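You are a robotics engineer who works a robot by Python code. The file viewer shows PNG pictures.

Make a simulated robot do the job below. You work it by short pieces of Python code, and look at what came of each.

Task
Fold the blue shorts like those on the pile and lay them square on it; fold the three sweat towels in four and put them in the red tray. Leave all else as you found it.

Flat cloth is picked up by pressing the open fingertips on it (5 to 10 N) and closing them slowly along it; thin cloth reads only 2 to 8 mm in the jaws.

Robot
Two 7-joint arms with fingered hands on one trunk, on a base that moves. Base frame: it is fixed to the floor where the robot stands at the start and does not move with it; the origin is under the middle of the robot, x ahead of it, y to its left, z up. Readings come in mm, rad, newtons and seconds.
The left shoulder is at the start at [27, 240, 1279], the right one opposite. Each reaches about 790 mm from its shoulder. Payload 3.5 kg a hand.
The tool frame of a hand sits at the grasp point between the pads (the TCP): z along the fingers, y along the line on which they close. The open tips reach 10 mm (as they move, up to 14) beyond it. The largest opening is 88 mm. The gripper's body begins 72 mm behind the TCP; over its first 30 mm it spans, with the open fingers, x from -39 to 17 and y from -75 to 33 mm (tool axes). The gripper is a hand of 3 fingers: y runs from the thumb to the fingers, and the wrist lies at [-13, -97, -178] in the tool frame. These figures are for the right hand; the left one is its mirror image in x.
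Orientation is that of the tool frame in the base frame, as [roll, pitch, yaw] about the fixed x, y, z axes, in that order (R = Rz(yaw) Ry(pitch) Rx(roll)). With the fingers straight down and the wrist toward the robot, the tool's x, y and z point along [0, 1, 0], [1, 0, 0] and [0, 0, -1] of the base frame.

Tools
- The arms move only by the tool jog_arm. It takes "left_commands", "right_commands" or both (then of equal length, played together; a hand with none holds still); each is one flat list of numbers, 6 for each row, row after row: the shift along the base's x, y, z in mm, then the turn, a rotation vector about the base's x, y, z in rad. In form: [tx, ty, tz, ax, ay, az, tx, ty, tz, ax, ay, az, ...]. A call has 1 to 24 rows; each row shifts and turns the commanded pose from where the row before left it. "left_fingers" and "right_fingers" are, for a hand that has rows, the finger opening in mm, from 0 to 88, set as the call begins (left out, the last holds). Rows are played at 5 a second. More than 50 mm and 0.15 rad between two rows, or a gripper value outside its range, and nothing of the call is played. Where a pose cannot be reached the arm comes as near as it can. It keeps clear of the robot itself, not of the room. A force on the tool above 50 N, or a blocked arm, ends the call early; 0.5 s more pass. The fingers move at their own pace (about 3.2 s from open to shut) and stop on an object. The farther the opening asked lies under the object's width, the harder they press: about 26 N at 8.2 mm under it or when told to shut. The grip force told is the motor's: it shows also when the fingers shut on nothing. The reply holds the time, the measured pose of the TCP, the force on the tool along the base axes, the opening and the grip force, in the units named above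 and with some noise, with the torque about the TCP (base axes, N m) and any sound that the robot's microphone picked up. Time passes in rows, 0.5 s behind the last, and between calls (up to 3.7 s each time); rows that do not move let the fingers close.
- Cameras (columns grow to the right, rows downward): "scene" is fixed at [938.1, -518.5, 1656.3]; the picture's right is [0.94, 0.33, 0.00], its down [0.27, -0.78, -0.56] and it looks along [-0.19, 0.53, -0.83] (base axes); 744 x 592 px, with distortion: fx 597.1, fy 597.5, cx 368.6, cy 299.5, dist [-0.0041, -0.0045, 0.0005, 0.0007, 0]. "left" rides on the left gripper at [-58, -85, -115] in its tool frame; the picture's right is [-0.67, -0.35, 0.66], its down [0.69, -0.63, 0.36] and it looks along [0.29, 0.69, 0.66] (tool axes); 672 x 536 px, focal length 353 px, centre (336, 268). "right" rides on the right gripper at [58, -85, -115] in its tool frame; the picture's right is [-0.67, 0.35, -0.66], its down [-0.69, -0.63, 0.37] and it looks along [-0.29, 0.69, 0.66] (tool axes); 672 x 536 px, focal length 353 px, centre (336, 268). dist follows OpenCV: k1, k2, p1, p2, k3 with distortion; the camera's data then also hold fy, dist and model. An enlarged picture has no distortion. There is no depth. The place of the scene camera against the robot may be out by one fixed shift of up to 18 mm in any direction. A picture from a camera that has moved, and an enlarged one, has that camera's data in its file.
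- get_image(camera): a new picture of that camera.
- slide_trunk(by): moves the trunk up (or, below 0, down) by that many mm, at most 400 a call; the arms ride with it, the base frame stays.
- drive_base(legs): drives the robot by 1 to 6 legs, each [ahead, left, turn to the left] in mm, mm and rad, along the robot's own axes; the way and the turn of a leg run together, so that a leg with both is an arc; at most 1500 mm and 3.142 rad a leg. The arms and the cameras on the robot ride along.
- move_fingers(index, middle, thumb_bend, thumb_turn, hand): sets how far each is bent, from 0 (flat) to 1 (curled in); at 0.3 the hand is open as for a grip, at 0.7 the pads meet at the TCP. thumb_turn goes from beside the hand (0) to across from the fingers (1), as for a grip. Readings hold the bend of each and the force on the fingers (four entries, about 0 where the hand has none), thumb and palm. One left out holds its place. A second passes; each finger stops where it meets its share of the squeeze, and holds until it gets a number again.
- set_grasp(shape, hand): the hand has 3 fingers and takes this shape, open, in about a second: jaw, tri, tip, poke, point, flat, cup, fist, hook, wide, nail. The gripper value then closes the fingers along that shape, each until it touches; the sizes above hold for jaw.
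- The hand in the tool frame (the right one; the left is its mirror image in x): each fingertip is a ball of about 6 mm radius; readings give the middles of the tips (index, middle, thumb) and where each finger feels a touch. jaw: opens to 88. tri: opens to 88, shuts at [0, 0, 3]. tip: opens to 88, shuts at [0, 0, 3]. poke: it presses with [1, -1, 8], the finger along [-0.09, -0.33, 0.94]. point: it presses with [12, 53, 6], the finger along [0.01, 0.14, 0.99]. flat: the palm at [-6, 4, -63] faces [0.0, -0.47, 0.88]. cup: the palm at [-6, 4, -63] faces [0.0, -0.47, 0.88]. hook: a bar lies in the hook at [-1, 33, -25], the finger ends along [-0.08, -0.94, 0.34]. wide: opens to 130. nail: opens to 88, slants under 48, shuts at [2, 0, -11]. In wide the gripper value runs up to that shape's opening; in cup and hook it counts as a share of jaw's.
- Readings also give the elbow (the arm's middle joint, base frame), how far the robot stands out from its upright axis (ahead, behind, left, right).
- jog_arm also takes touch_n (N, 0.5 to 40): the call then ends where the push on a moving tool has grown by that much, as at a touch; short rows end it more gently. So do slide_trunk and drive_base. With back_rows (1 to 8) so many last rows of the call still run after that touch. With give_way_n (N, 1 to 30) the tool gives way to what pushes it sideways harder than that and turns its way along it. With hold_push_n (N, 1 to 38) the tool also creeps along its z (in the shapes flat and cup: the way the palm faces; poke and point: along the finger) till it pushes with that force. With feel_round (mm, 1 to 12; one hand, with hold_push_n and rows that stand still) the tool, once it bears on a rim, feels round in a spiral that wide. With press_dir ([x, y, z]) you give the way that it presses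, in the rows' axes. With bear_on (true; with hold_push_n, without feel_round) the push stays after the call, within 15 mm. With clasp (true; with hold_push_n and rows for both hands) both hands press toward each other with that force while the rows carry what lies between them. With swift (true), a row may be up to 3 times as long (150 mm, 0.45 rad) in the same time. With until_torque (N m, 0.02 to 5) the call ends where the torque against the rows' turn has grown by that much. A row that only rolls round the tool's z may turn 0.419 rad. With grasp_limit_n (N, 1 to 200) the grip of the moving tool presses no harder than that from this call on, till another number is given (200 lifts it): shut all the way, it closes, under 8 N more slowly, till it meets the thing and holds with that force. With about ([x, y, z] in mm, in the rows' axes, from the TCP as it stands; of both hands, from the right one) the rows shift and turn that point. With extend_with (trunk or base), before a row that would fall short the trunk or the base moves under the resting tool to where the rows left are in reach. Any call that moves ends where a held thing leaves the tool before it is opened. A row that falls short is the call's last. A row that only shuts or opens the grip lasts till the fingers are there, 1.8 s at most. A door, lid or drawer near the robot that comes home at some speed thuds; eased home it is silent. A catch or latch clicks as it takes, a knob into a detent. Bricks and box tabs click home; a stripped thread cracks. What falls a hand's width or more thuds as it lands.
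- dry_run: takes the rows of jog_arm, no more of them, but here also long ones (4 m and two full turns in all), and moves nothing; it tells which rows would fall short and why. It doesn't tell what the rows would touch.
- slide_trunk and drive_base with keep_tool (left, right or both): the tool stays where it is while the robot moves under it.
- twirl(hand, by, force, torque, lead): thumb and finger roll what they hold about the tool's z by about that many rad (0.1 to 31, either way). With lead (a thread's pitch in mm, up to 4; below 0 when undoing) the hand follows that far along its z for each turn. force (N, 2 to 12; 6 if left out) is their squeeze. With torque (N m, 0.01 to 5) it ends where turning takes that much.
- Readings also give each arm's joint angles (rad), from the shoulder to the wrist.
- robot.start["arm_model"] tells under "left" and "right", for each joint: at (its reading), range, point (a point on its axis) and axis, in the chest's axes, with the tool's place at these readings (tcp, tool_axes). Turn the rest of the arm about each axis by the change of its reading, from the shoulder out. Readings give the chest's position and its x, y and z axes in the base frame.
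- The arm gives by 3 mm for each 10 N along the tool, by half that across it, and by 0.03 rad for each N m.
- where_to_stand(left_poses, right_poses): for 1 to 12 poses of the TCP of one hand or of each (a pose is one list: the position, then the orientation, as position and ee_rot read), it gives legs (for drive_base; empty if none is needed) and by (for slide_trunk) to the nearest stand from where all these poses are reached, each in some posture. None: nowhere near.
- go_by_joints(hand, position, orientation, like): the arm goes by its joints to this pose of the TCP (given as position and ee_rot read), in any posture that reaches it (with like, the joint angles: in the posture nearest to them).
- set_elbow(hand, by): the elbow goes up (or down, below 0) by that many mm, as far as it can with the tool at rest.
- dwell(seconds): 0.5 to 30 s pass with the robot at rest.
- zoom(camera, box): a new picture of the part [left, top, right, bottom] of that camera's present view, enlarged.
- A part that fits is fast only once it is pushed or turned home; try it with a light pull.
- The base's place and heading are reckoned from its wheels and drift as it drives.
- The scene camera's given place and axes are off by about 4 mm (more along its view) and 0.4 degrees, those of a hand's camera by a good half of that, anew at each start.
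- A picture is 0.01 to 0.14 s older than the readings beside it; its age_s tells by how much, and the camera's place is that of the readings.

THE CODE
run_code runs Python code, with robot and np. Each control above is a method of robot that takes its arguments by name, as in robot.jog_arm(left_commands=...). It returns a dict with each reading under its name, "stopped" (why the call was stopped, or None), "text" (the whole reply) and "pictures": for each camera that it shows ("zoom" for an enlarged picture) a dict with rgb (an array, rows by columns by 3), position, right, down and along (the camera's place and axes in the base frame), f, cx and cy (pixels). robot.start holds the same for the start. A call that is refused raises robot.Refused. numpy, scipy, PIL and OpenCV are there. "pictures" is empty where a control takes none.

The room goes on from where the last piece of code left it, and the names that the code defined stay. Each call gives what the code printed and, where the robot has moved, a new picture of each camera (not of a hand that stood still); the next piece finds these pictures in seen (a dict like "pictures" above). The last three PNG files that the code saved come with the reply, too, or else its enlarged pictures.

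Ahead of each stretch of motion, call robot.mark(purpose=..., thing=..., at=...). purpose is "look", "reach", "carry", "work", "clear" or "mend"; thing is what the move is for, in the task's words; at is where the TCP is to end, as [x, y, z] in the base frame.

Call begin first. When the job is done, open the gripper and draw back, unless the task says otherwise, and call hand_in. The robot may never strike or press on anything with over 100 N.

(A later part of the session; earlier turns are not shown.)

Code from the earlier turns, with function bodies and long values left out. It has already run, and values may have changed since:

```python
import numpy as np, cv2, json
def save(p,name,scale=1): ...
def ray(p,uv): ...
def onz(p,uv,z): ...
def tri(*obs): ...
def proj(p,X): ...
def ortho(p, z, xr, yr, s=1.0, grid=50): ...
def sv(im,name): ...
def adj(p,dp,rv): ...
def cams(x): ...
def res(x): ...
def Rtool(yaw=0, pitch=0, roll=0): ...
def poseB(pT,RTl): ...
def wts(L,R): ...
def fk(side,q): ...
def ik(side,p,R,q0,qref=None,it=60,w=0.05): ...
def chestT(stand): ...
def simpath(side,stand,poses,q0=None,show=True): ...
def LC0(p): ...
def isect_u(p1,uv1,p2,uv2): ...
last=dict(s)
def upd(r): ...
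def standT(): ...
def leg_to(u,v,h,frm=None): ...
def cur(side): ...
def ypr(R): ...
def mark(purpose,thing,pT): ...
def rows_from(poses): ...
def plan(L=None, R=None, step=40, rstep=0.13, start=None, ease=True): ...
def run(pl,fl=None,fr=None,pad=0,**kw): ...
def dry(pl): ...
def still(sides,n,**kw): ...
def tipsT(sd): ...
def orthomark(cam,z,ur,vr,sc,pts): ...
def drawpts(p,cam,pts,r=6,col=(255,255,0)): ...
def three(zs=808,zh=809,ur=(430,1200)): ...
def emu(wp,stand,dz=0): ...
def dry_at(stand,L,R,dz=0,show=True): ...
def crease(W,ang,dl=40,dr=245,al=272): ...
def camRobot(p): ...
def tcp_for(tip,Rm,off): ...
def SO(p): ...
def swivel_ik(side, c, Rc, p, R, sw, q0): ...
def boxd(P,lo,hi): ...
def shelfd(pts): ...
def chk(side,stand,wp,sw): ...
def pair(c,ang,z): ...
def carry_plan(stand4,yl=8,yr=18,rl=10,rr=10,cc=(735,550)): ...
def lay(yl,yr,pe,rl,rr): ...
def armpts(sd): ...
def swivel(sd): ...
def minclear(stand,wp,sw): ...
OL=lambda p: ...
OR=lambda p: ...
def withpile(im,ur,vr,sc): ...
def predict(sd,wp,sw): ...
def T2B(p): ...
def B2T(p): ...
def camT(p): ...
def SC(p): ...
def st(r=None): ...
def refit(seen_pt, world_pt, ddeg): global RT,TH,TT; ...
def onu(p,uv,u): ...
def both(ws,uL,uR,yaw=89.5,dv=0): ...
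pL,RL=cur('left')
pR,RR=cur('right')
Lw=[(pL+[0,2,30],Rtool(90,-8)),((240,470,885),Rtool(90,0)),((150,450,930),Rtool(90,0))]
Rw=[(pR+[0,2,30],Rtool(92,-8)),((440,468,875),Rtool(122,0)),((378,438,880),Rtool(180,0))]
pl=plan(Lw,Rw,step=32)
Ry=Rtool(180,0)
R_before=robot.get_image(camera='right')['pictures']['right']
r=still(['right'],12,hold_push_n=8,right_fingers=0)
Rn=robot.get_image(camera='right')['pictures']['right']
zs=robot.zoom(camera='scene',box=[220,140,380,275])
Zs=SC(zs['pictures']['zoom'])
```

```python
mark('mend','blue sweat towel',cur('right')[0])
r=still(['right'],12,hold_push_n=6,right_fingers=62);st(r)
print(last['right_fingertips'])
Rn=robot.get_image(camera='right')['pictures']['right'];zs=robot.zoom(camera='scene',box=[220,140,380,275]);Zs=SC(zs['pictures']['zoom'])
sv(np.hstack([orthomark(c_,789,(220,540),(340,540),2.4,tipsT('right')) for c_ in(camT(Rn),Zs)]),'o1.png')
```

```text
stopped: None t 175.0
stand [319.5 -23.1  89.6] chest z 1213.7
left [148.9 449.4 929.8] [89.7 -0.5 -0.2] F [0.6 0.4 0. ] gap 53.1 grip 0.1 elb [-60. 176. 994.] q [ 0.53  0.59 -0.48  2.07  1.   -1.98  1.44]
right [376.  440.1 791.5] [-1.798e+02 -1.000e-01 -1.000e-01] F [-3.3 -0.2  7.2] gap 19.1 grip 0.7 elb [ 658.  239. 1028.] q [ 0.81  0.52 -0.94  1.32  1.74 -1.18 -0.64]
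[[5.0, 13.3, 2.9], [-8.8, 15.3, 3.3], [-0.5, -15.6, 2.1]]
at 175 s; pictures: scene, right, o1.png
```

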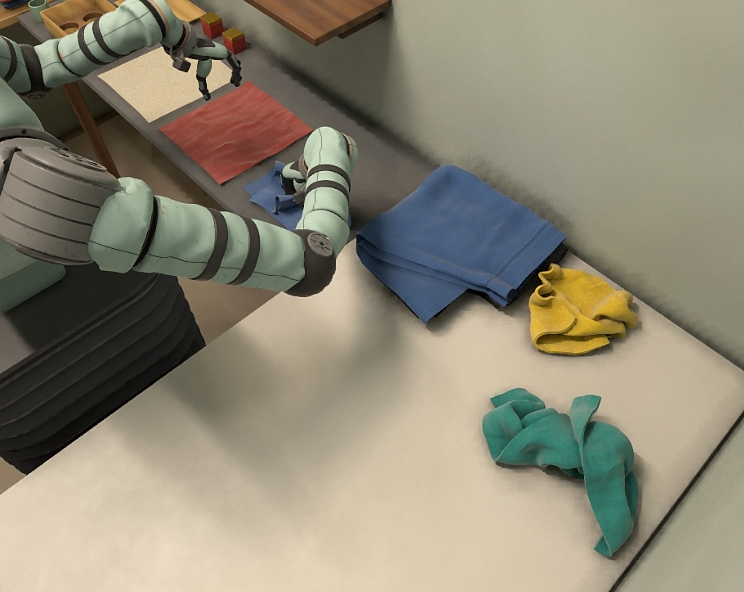

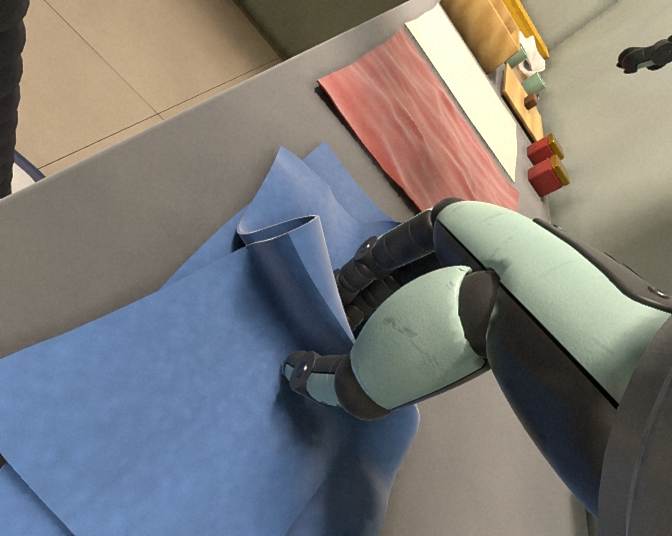

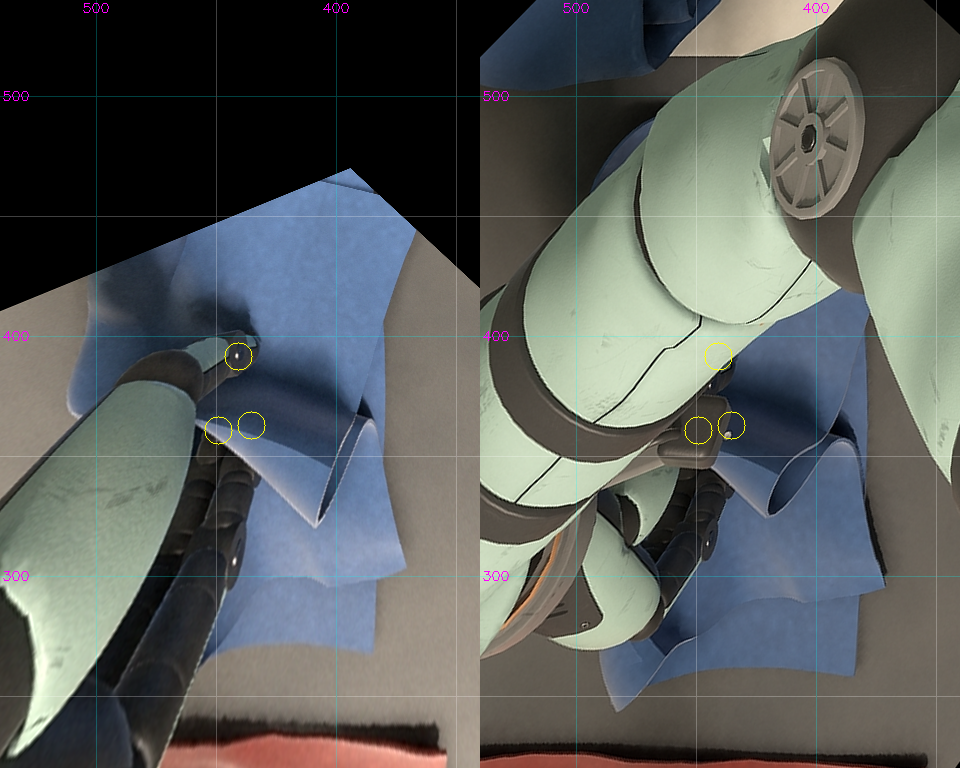

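```python
import inspect
p=robot.get_image(camera='scene')['pictures']['scene']
save(p,'a.png',1.5)
p=robot.get_image(camera='right')['pictures']['right']
save(p,'b.png',1.5)
p=robot.get_image(camera='left')['pictures']['left']
save(p,'c.png',1.5)
```

```text
at 175 s; pictures: a.png, b.png, c.png
```

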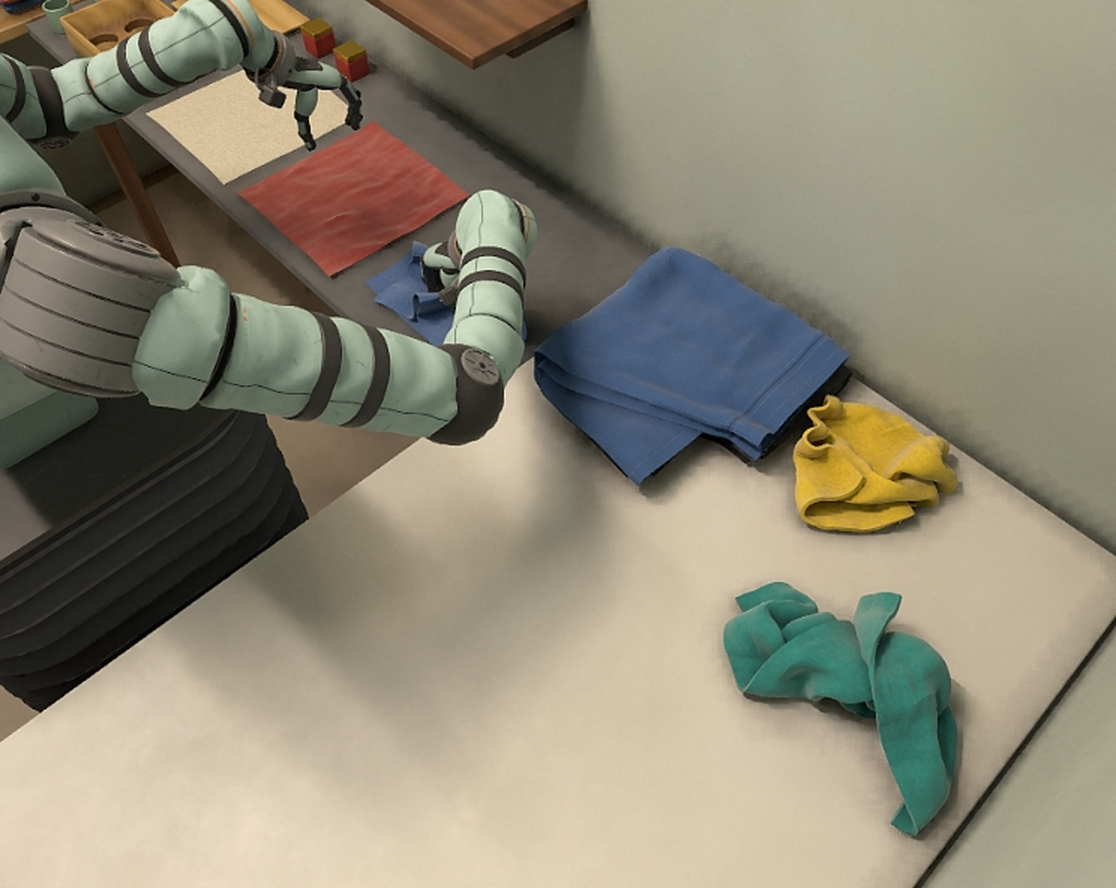

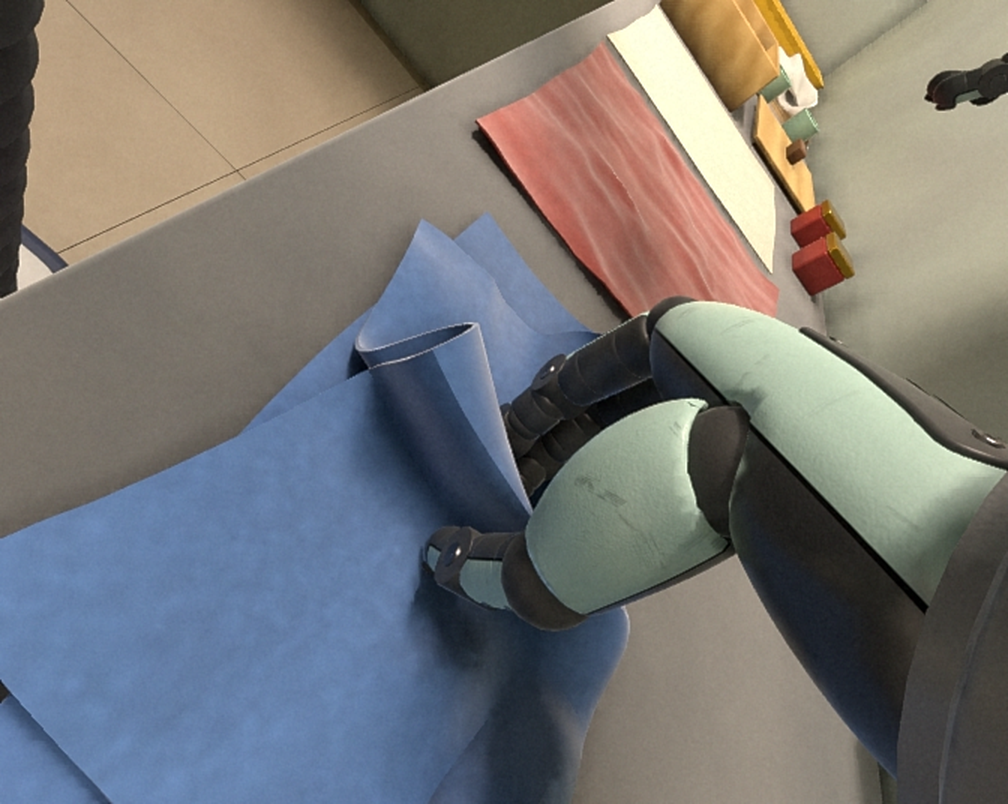

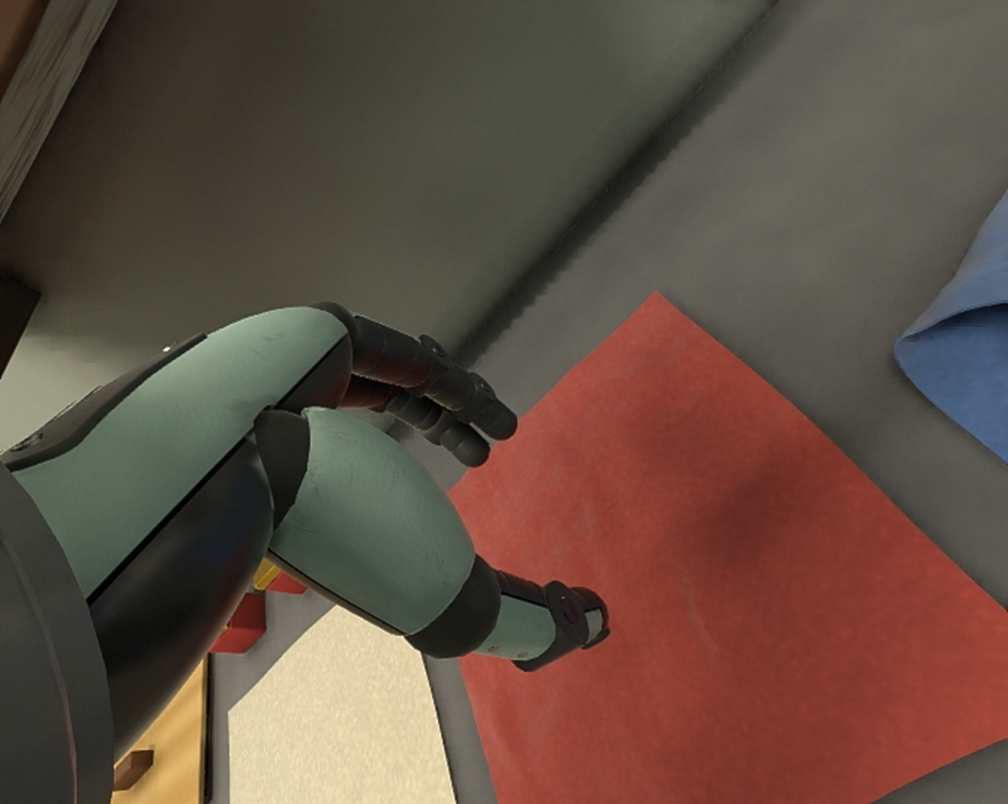

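```python
mark('mend','blue sweat towel',(376,440,794))
r=upd(robot.jog_arm(right_commands=[0,0,1.0,0,0,0]+[0.0]*6*9,right_fingers=84,hold_push_n=2.5))
st(r);print(tipsT('right').round(1))
```

```text
stopped: None t 177.2
stand [319.5 -23.1  89.6] chest z 1213.6
left [149.4 449.7 929.7] [89.7 -0.5 -0.2] F [0.2 0.7 0.2] gap 53.1 grip 0.0 elb [-60. 176. 994.] q [ 0.53  0.59 -0.48  2.07  1.   -1.99  1.44]
right [377.1 440.  791.9] [-179.9   -0.2    0. ] F [-0.9 -1.1  2.3] gap 78.9 grip 1.1 elb [ 660.  239. 1029.] q [ 0.81  0.53 -0.94  1.33  1.74 -1.18 -0.63]
[[333.3 434.6 788.1]
 [330.8 449.3 789.5]
 [419.9 439.9 788.6]]
at 177 s; pictures: scene, right
```

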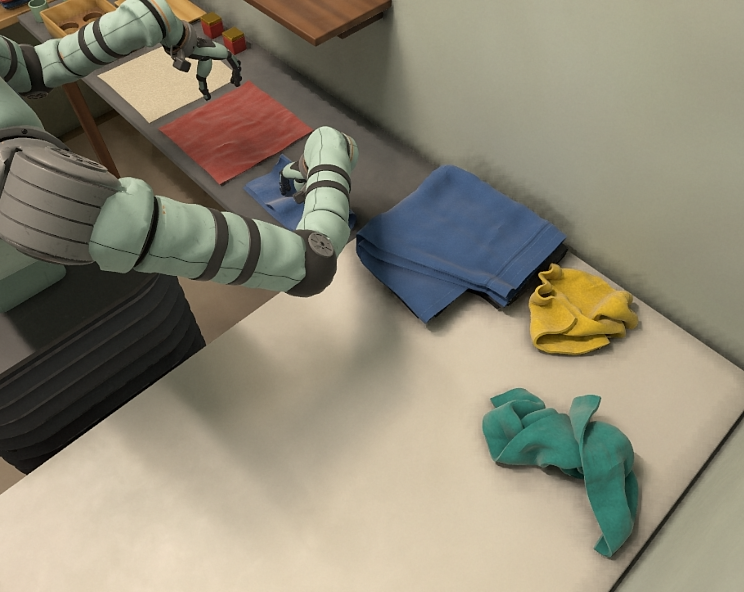

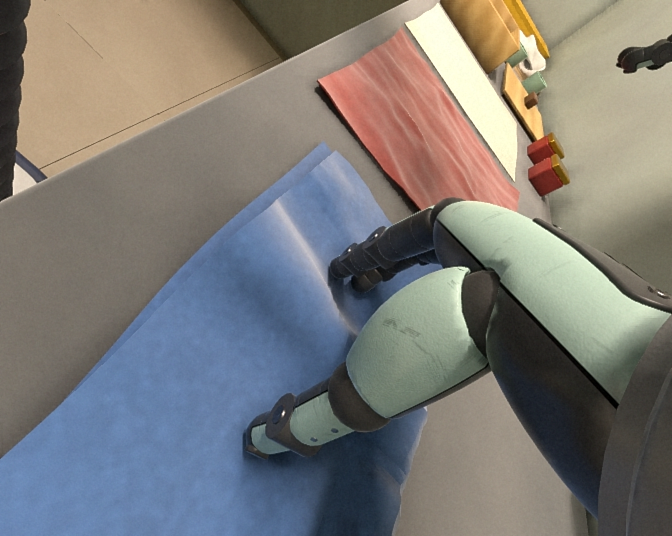

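```python
R_=[((378,441,822),Rtool(178,0)),((425,455,858),Rtool(135,0)),((471,470,850),Rtool(89.5,0))]
L_=[((165,450,925),Rtool(89.5,0)),((235,462,890),Rtool(89.5,0)),((284,470,850),Rtool(89.5,0))]
pl=plan(L_,R_)
dry(pl)
```

```text
14 rows: every row is in reach
left fingertips at the last pose, as now bent (base frame): [[495.0, 318.0, 847.0], [483.0, 325.0, 847.0], [459.0, 262.0, 848.0]]
right fingertips at the last pose, as now bent (base frame): [[656.0, 244.0, 845.0], [670.0, 239.0, 846.0], [619.0, 165.0, 846.0]]
at 177 s; pictures: scene
```

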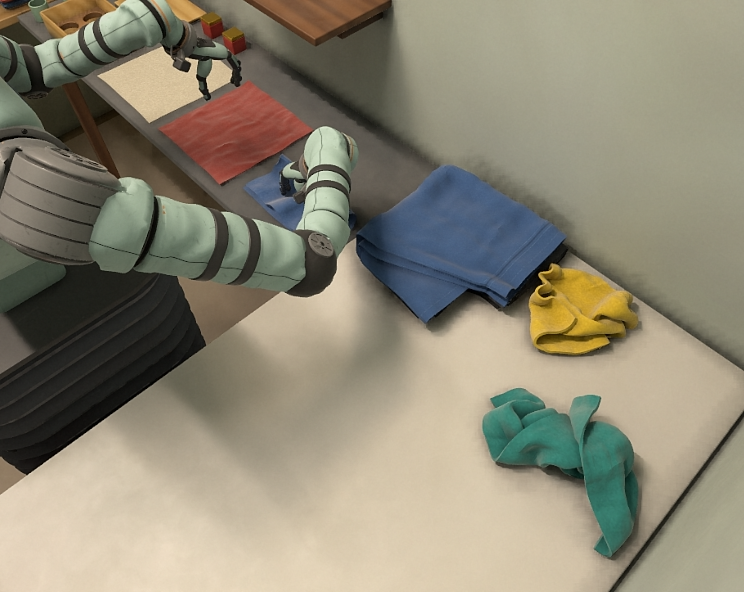

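```python
mark('mend','blue sweat towel',(471,470,850))
r=run(pl,fl=56,fr=None)
st(r)
for sd in('left','right'):
    p=robot.get_image(camera=sd)['pictures'][sd]
    sv(ortho(camT(p),786,(220,540),(330,560),2.5),sd+'_o.png')
p=robot.get_image(camera='scene')['pictures']['scene']
sv(ortho(SC(p),786,(220,540),(330,560),2.5),'s_o.png')
```

```text
stopped: None t 180.5
stand [319.5 -23.1  89.6] chest z 1214.1
left [284.5 470.1 850.2] [89.7  0.2 -0.1] F [ 0.1  0.9 -0.4] gap 54.8 grip 0.0 elb [ 39. 208. 978.] q [ 0.66  0.28 -0.78  1.68  0.63 -1.77  1.52]
right [472.4 470.  849.3] [89.3 -0.   0.2] F [-0.5 -1.   0.2] gap 80.9 grip 0.2 elb [ 699.  182. 1001.] q [ 0.57  0.61 -0.73  1.84  0.76 -1.61  1.43]
at 181 s; pictures: scene, right, left, left_o.png, right_o.png, s_o.png
```

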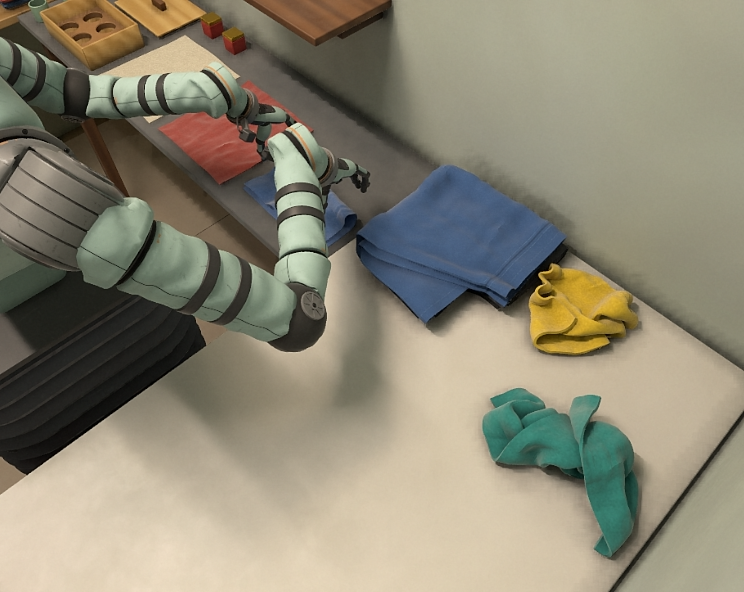

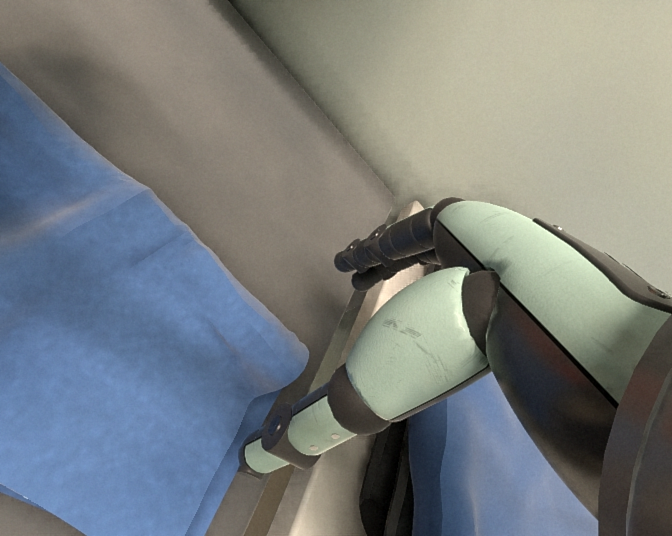

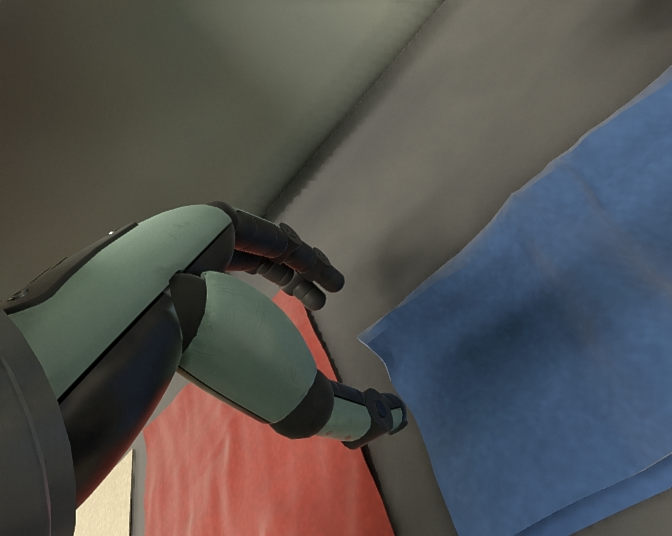

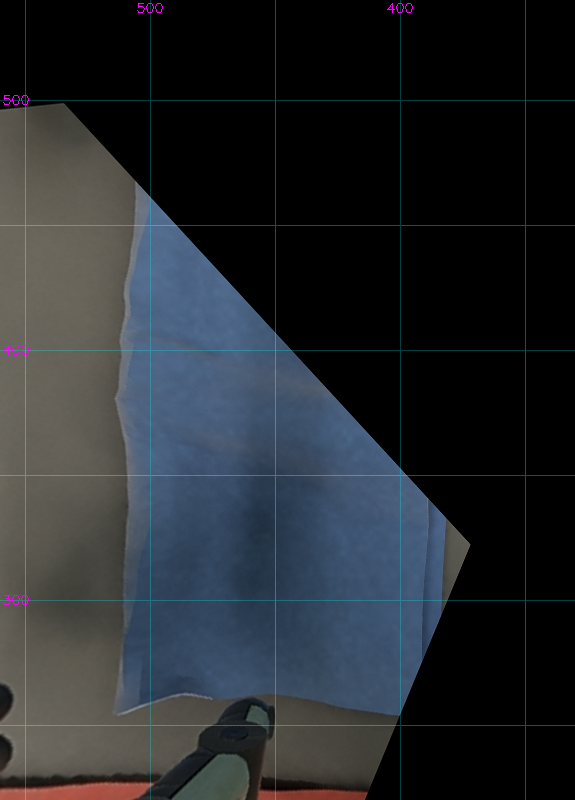

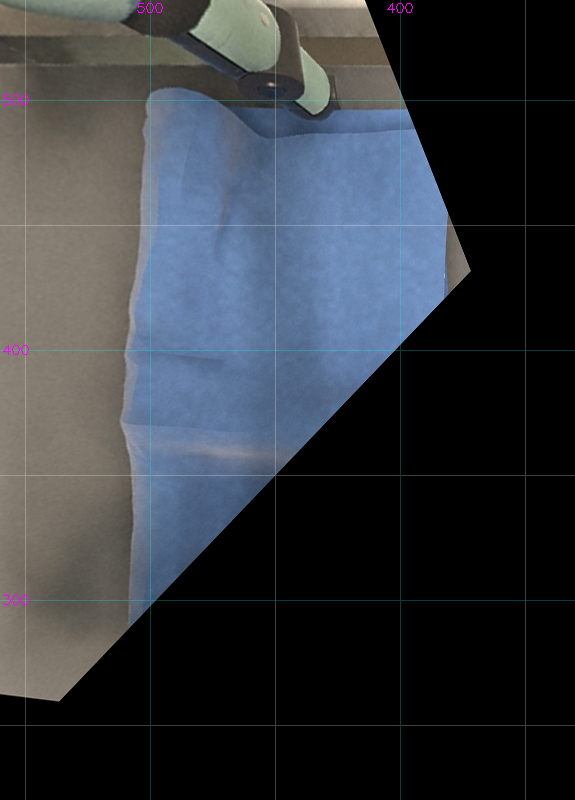

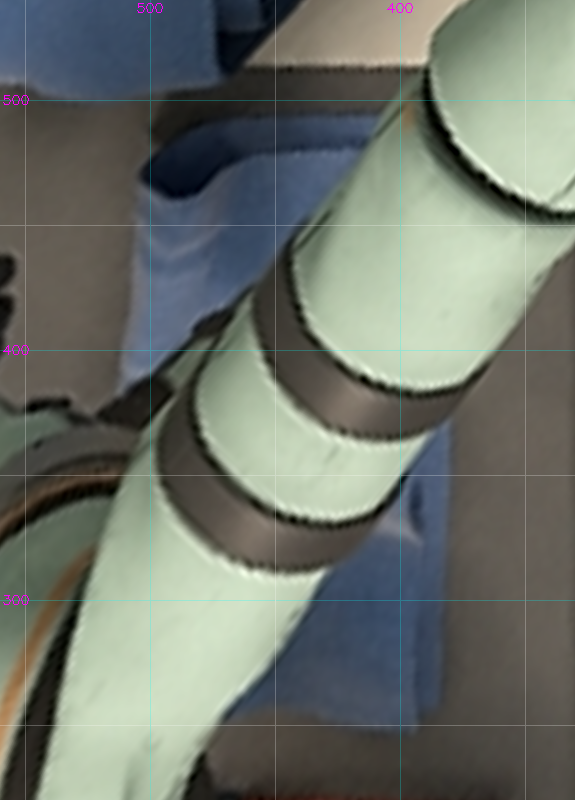

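```python
print(np.round(last['left_fingertips'],1),np.round(last['right_fingertips'],1))
mark('reach','blue sweat towel',(471,477,795))
L_=[((284,479,822),Rtool(89.5,0)),((284,480,795),Rtool(89.5,0))]
R_=[((471,476,822),Rtool(89.5,0)),((471,477,795),Rtool(89.5,0))]
r=run(plan(L_,R_,step=12),fl=54,fr=54)
st(r);print(tipsT('left').round(1),tipsT('right').round(1))
```

```text
[[ -5.   33.3   3.2]
 [  9.   33.8   2.8]
 [  1.  -35.3   2.1]] [[  5.1  48.1   2.6]
 [ -8.9  47.9   3.8]
 [ -0.1 -47.4   2.4]]
stopped: None t 182.4
stand [319.5 -23.1  89.6] chest z 1214.1
left [284.  479.7 794.8] [89.2  0.1 -0.1] F [ 1.1  0.1 -0.2] gap 53.6 grip 0.2 elb [ 41. 206. 976.] q [ 0.65  0.28 -0.85  1.5   0.52 -1.52  1.47]
right [470.4 476.6 794.5] [89.7 -0.1 -0.4] F [-0.9 -0.6  1.1] gap 56.3 grip 0.2 elb [687. 177. 990.] q [ 0.56  0.56 -0.79  1.67  0.62 -1.42  1.37]
[[289.5 513.  791.7]
 [275.4 513.4 792.1]
 [283.  445.9 792.4]] [[465.8 509.  790.5]
 [478.5 509.4 791.7]
 [470.4 444.4 791.4]]
at 182 s; pictures: scene, right, left
```

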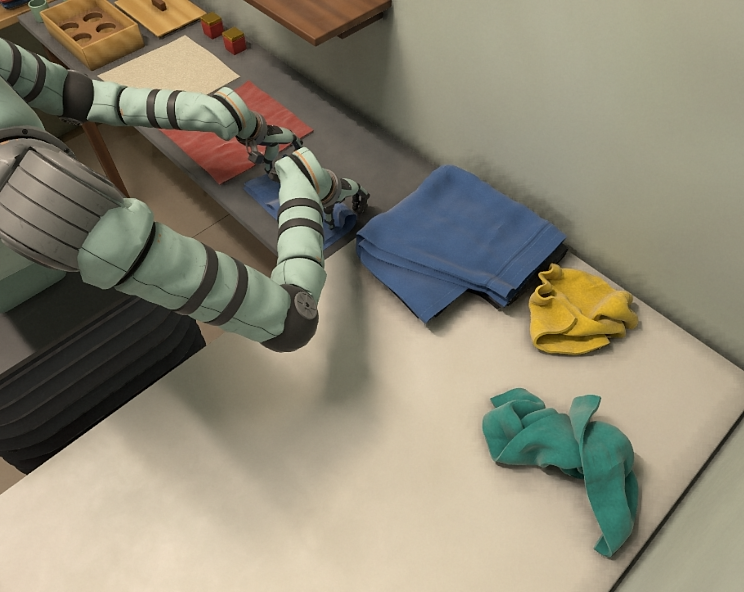

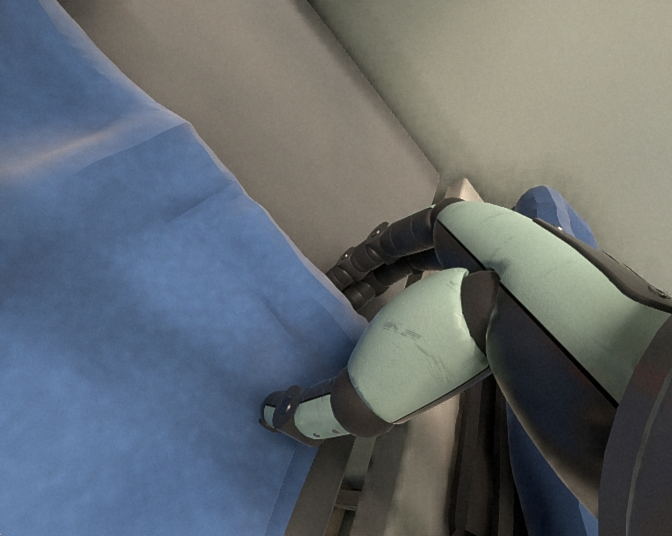

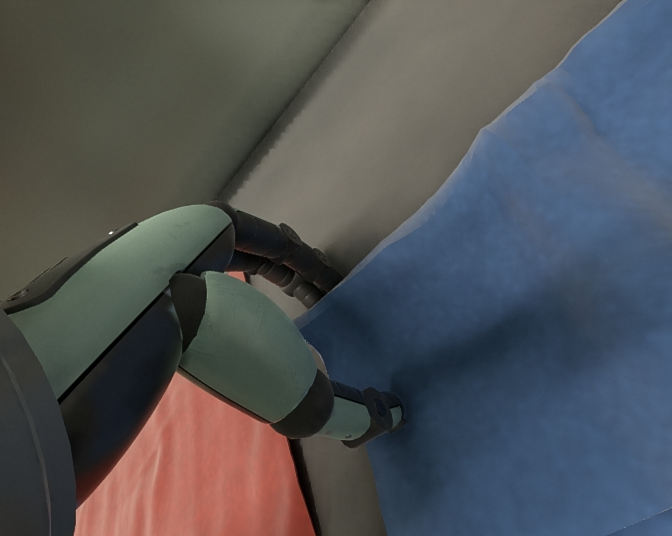

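```python
mark('work','blue sweat towel',(471,477,794))
r=upd(robot.jog_arm(left_commands=[0,0,-1.5,0,0,0]+[0.]*6*9,right_commands=[0,0,-0.7,0,0,0]+[0.]*6*9,left_fingers=0,right_fingers=0))
st(r)
for sd in('left','right'):
    p=robot.get_image(camera=sd)['pictures'][sd]
    sv(ortho(camT(p),786,(220,540),(330,560),2.0),sd+'_o.png')
p=robot.get_image(camera='scene')['pictures']['scene']
sv(ortho(SC(p),786,(220,540),(330,560),2.0),'s_o.png')
```

```text
stopped: None t 184.9
stand [319.5 -23.1  89.6] chest z 1214.1
left [283.7 479.7 793.8] [89.2  0.  -0.1] F [ 0.1 -0.3  0. ] gap 0.0 grip 26.2 elb [ 41. 206. 976.] q [ 0.65  0.28 -0.85  1.49  0.52 -1.52  1.47]
right [470.  476.8 794.3] [89.7 -0.1 -0.3] F [-1.  -0.1  1.8] gap 0.0 grip 26.7 elb [687. 178. 990.] q [ 0.56  0.56 -0.79  1.67  0.62 -1.42  1.37]
at 185 s; pictures: scene, right, left, left_o.png, right_o.png, s_o.png
```

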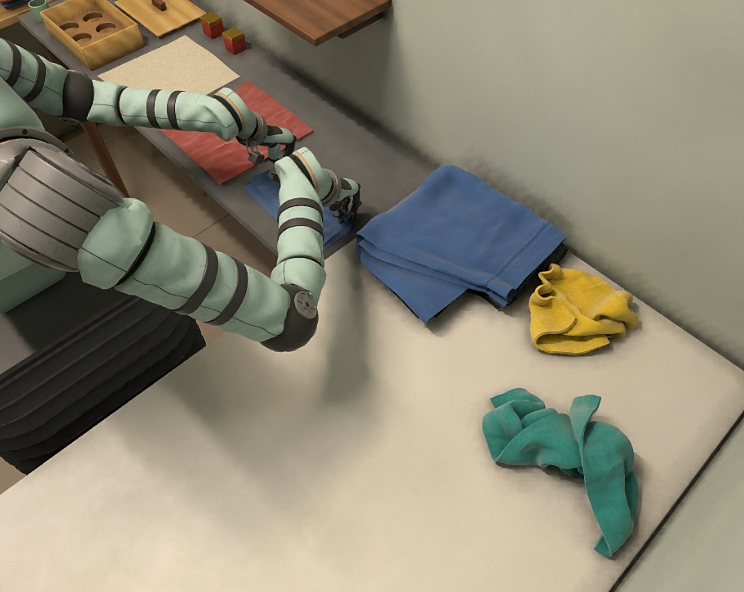

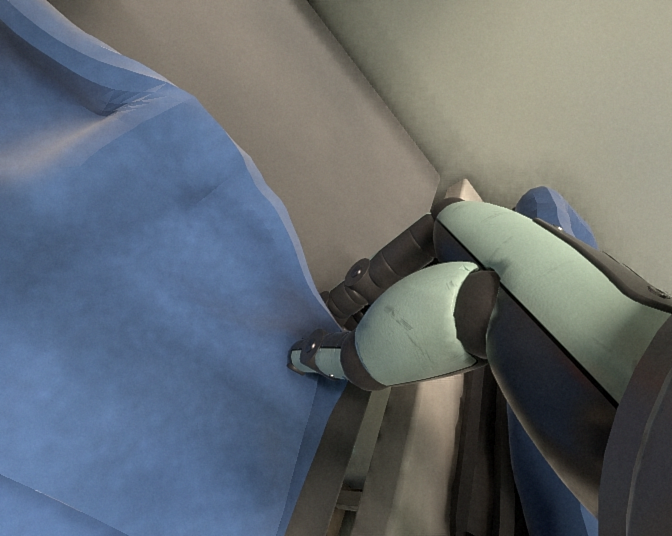

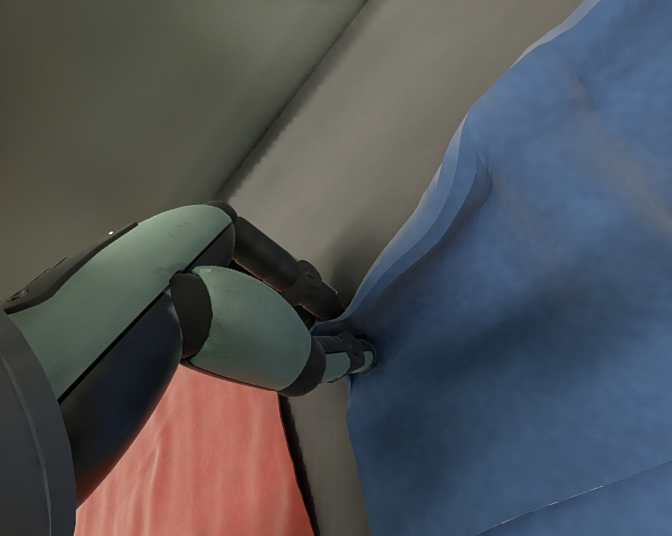

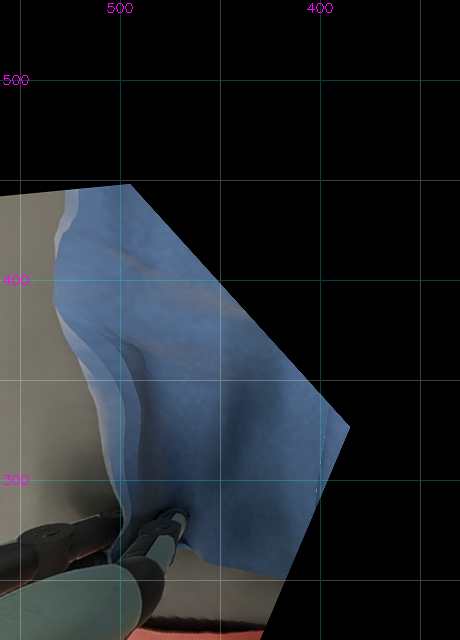

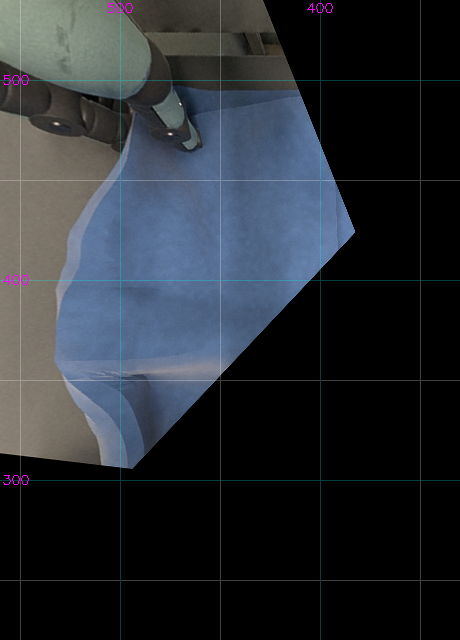

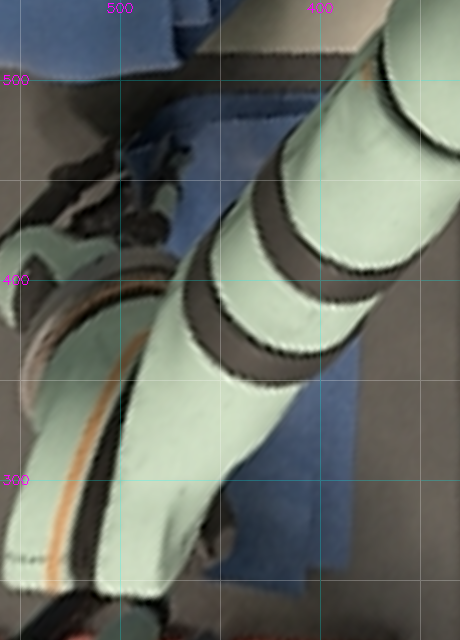

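```python
mark('carry','blue sweat towel',(473,400,1000))
ws=[(472,835,0),(445,890,2),(412,945,5),(400,1000,8)]
L_=[((282,v,z),Rtool(89.5,p)) for v,z,p in ws];R_=[((472,v,z),Rtool(89.5,p)) for v,z,p in ws]
pl=plan(L_,R_,step=25)
r=robot.dry_run(left_commands=rows_from(pl['left']),right_commands=rows_from(pl['right']));print(r['text'][:200])
if 'every row is in reach' in r['text']:
    r=run(pl);st(r)
```

```text
every row is in reach
left fingertips at the last pose, as now bent (base frame): [[446.0, 231.0, 997.0], [431.0, 234.0, 996.0], [436.0, 224.0, 995.0]]
right fingertips at the last pose, as now bent (
stopped: None t 187.7
stand [319.5 -23.1  89.6] chest z 1213.5
left [282.5 400.8 999.5] [89.6  8.   0.1] F [ 1.1 -0.3 -1.3] gap 0.0 grip 26.1 elb [ 84. 191. 962.] q [ 0.6   0.11 -0.62  2.19  0.86 -2.55  1.73]
right [ 472.9  399.6 1000.3] [89.5  7.8  0.1] F [-1.5 -0.2 -0.3] gap 0.0 grip 26.0 elb [ 705.  185. 1006.] q [ 0.58  0.62 -0.52  2.39  1.14 -2.33  1.79]
at 188 s; pictures: scene, right, left
```

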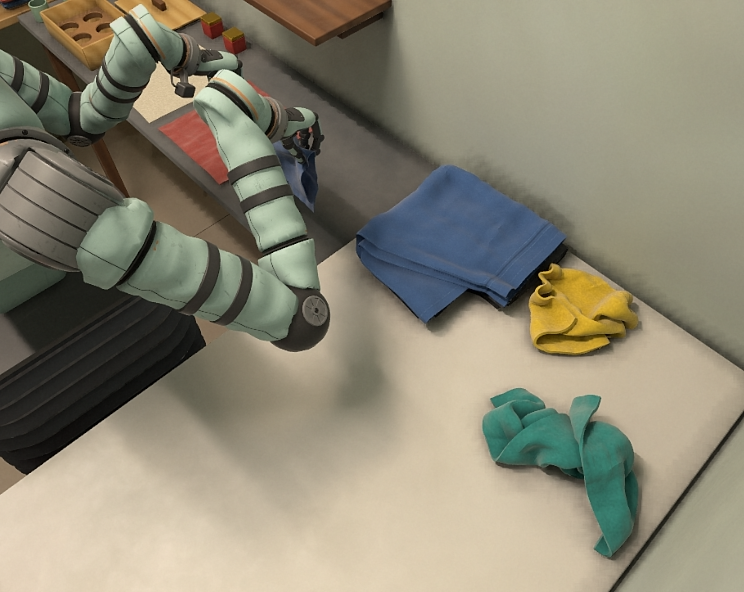

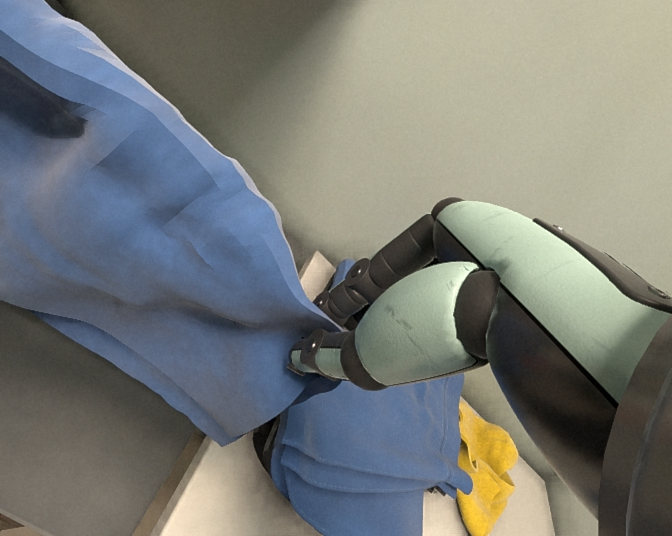

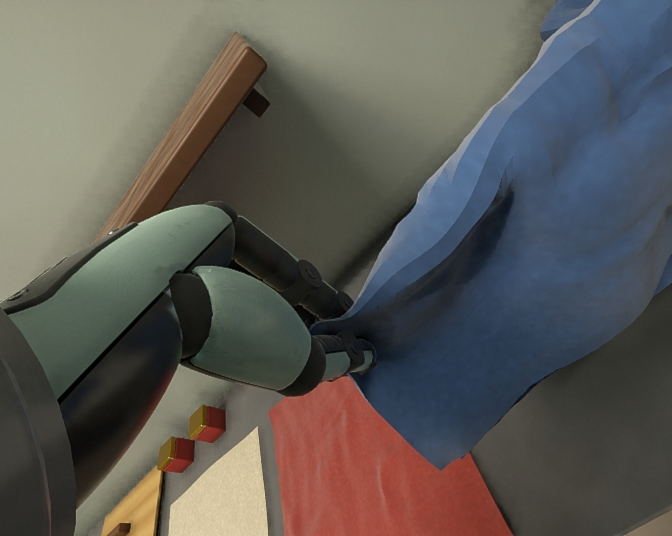

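```python
lg=leg_to(312,15,-18);print(lg)
mark('carry','blue sweat towel',(668,-262,1000))
r=upd(robot.drive_base(legs=[lg]));st(r)
```

```text
[18.935779404836868, 41.065675310790226, -1.8784304459197725]
stopped: None t 193.1
stand [314.4  16.7 -15.5] chest z 1213.5
left [726.7 -59.2 999.3] [-15.6   7.9   0.2] F [-0.4 -0.8  0. ] gap 0.0 grip 26.7 elb [575. 186. 961.] q [ 0.6   0.1  -0.62  2.19  0.86 -2.56  1.74]
right [ 677.1 -242.7  999.9] [-15.7   8.2  -0.1] F [-1.8  1.5 -0.4] gap 0.0 grip 25.7 elb [ 409. -410. 1006.] q [ 0.58  0.62 -0.53  2.38  1.13 -2.32  1.78]
at 194 s; pictures: scene, right, left
```

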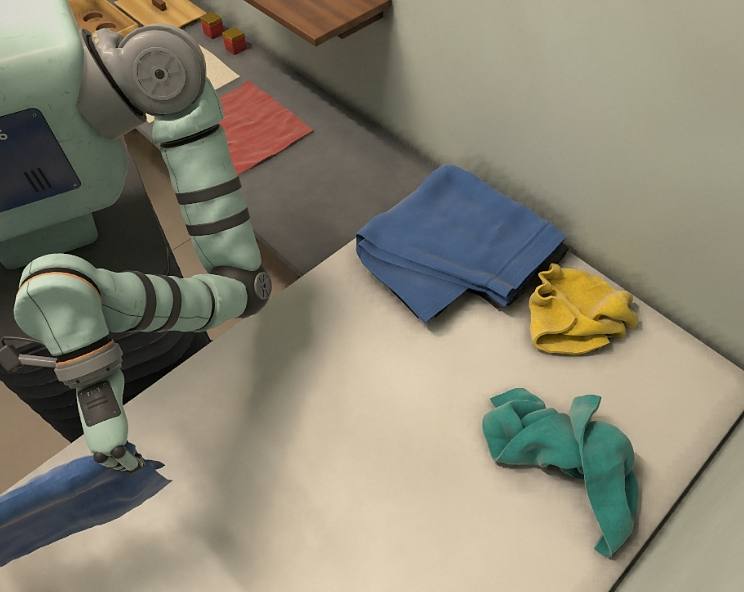

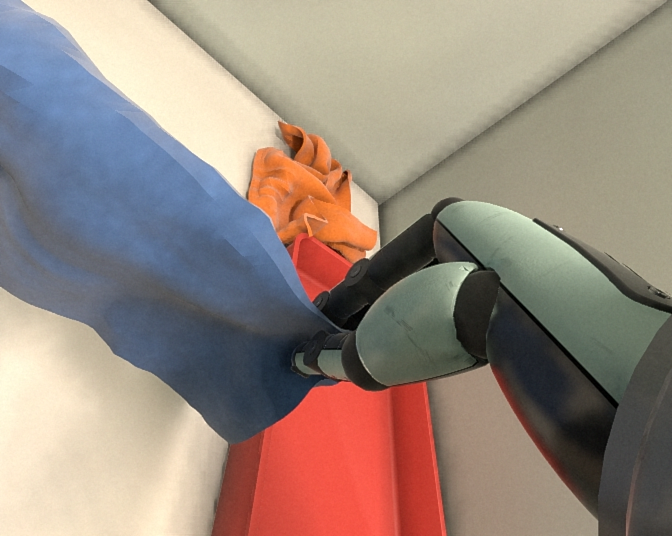

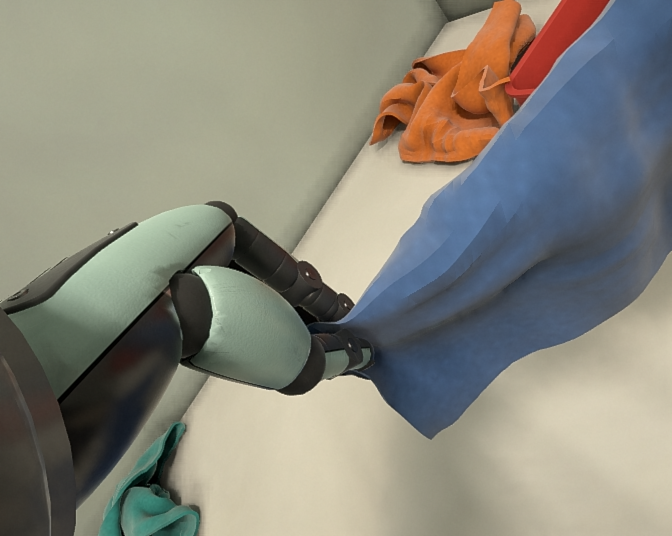

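```python
pr=camT(seen['right']);pl_=camT(seen['left']);ps=SC(seen['scene'])
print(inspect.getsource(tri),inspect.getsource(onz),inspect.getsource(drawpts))
print('table corner',onz(pr,(380,204),802.5),onz(pl_,(446,22),802.5))
print('back edge',onz(pl_,(296,250),802.5),onz(pl_,(185,412),802.5),onz(pr,(150,0),802.5))
print('proj left tips in scene',proj(ps,tipsT('left')).round(1), 'elbow',proj(ps,B2T(last['left_elbow'])).round(1))
z=robot.zoom(camera='scene',box=[60,400,200,510])['pictures']['zoom']
im=z['rgb'].copy();q=SC(z)
for t in proj(q,tipsT('left')): cv2.circle(im,(int(t[0]),int(t[1])),5,(255,0,0),1)
sv(im,'a.png')
sv(ortho(pr,865,(500,1000),(-620,-200),1.5),'b.png')
sv(ortho(pr,805,(500,1220),(-620,-200),1.2),'c.png')
```

```text
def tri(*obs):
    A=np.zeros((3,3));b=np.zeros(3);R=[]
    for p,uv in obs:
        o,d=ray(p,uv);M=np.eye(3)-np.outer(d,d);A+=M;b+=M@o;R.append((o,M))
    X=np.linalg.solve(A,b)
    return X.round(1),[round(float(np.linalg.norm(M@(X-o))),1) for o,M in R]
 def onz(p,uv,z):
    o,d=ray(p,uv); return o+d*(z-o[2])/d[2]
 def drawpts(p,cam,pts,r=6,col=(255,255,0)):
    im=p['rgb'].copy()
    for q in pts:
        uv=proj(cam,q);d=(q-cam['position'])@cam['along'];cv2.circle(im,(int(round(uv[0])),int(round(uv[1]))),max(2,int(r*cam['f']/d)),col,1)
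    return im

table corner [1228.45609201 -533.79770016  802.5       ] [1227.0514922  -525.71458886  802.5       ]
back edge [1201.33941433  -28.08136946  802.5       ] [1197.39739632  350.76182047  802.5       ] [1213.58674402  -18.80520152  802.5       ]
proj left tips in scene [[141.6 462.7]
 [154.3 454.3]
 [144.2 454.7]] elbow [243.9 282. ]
at 194 s; pictures: a.png, b.png, c.png
```

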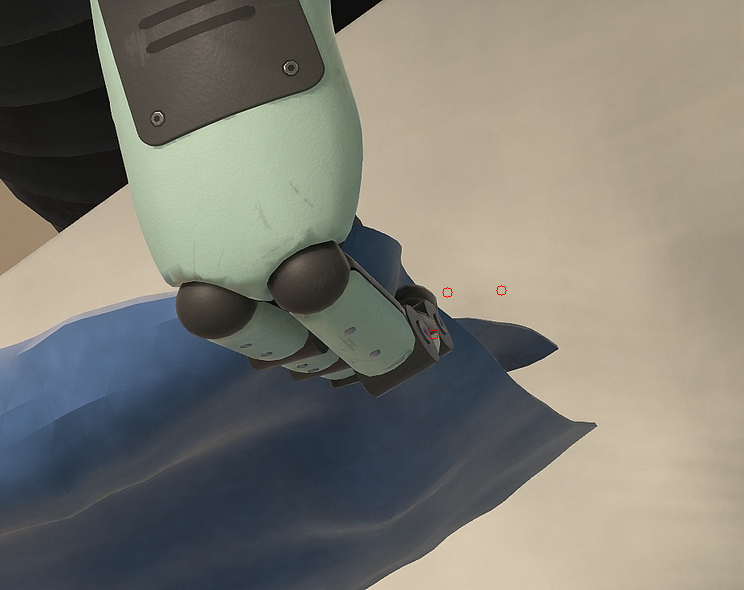

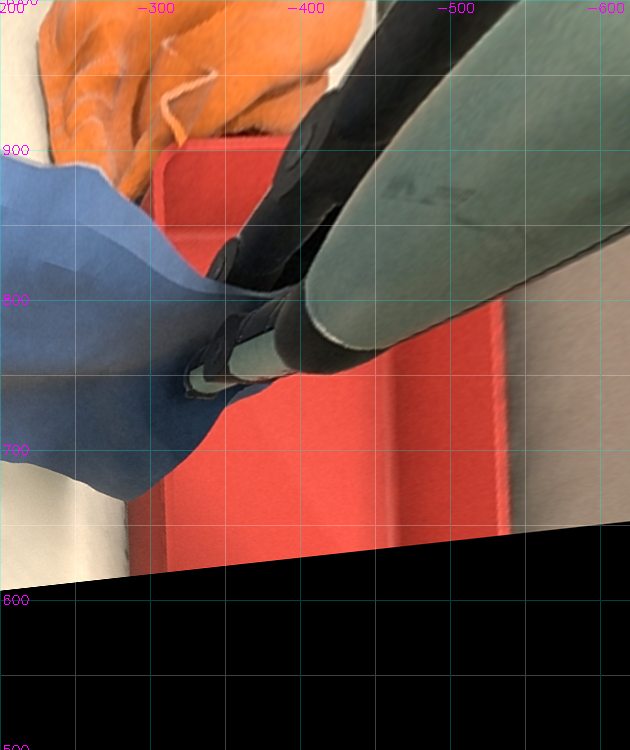

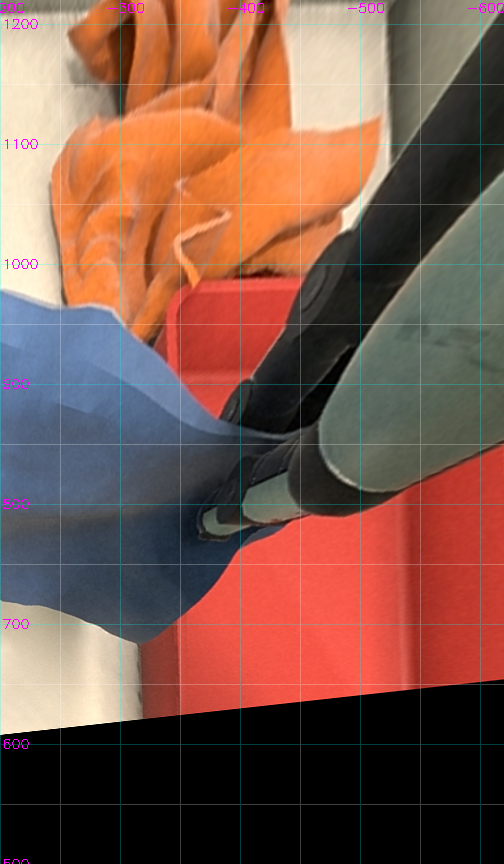

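```python
tp=tipsT('left')[1];w=onz(q,(420,298),tp[2]);print(tp,w)
refit(tp[:2],w[:2],2.0);st()
pr=camT(seen['right']);pl_=camT(seen['left'])
print('table corner',onz(pr,(380,204),802.5),onz(pl_,(446,22),802.5))
print('back edge',onz(pl_,(296,250),802.5),onz(pl_,(185,412),802.5),onz(pr,(150,0),802.5))
print('rim corner',tri((pr,(301,235)),(pl_,(507,88))))
print('lower corners of towel',tri((pl_,(431,439)),(ps,proj(ps,onz(q,(557,348),900)))), tri((pl_,(431,439)),(ps,proj(ps,onz(q,(596,425),900)))))
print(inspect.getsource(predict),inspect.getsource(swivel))
```

```text
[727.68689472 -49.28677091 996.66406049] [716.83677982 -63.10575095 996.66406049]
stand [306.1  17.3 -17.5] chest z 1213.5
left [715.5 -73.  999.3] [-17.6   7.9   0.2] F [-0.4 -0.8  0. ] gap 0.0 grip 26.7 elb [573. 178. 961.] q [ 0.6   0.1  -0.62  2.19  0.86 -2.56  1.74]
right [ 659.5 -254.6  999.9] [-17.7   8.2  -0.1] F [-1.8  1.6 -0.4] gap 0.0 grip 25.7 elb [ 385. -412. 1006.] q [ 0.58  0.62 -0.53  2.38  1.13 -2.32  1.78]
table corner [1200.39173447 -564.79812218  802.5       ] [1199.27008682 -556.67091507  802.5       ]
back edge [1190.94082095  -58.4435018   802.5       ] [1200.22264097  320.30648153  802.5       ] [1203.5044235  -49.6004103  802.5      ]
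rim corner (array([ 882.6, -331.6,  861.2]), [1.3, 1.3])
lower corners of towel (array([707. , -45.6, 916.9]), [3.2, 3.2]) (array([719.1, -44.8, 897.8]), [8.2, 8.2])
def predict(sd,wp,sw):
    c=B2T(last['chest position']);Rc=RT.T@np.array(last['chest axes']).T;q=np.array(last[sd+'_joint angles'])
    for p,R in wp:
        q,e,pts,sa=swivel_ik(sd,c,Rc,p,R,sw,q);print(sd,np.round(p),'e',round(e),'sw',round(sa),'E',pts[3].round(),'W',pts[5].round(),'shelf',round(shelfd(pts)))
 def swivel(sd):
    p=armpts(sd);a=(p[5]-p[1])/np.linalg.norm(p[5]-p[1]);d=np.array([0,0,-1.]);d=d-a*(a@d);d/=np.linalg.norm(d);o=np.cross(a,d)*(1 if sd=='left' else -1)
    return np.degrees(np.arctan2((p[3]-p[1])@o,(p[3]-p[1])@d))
at 194 s; pictures: none, as the robot has not moved
```

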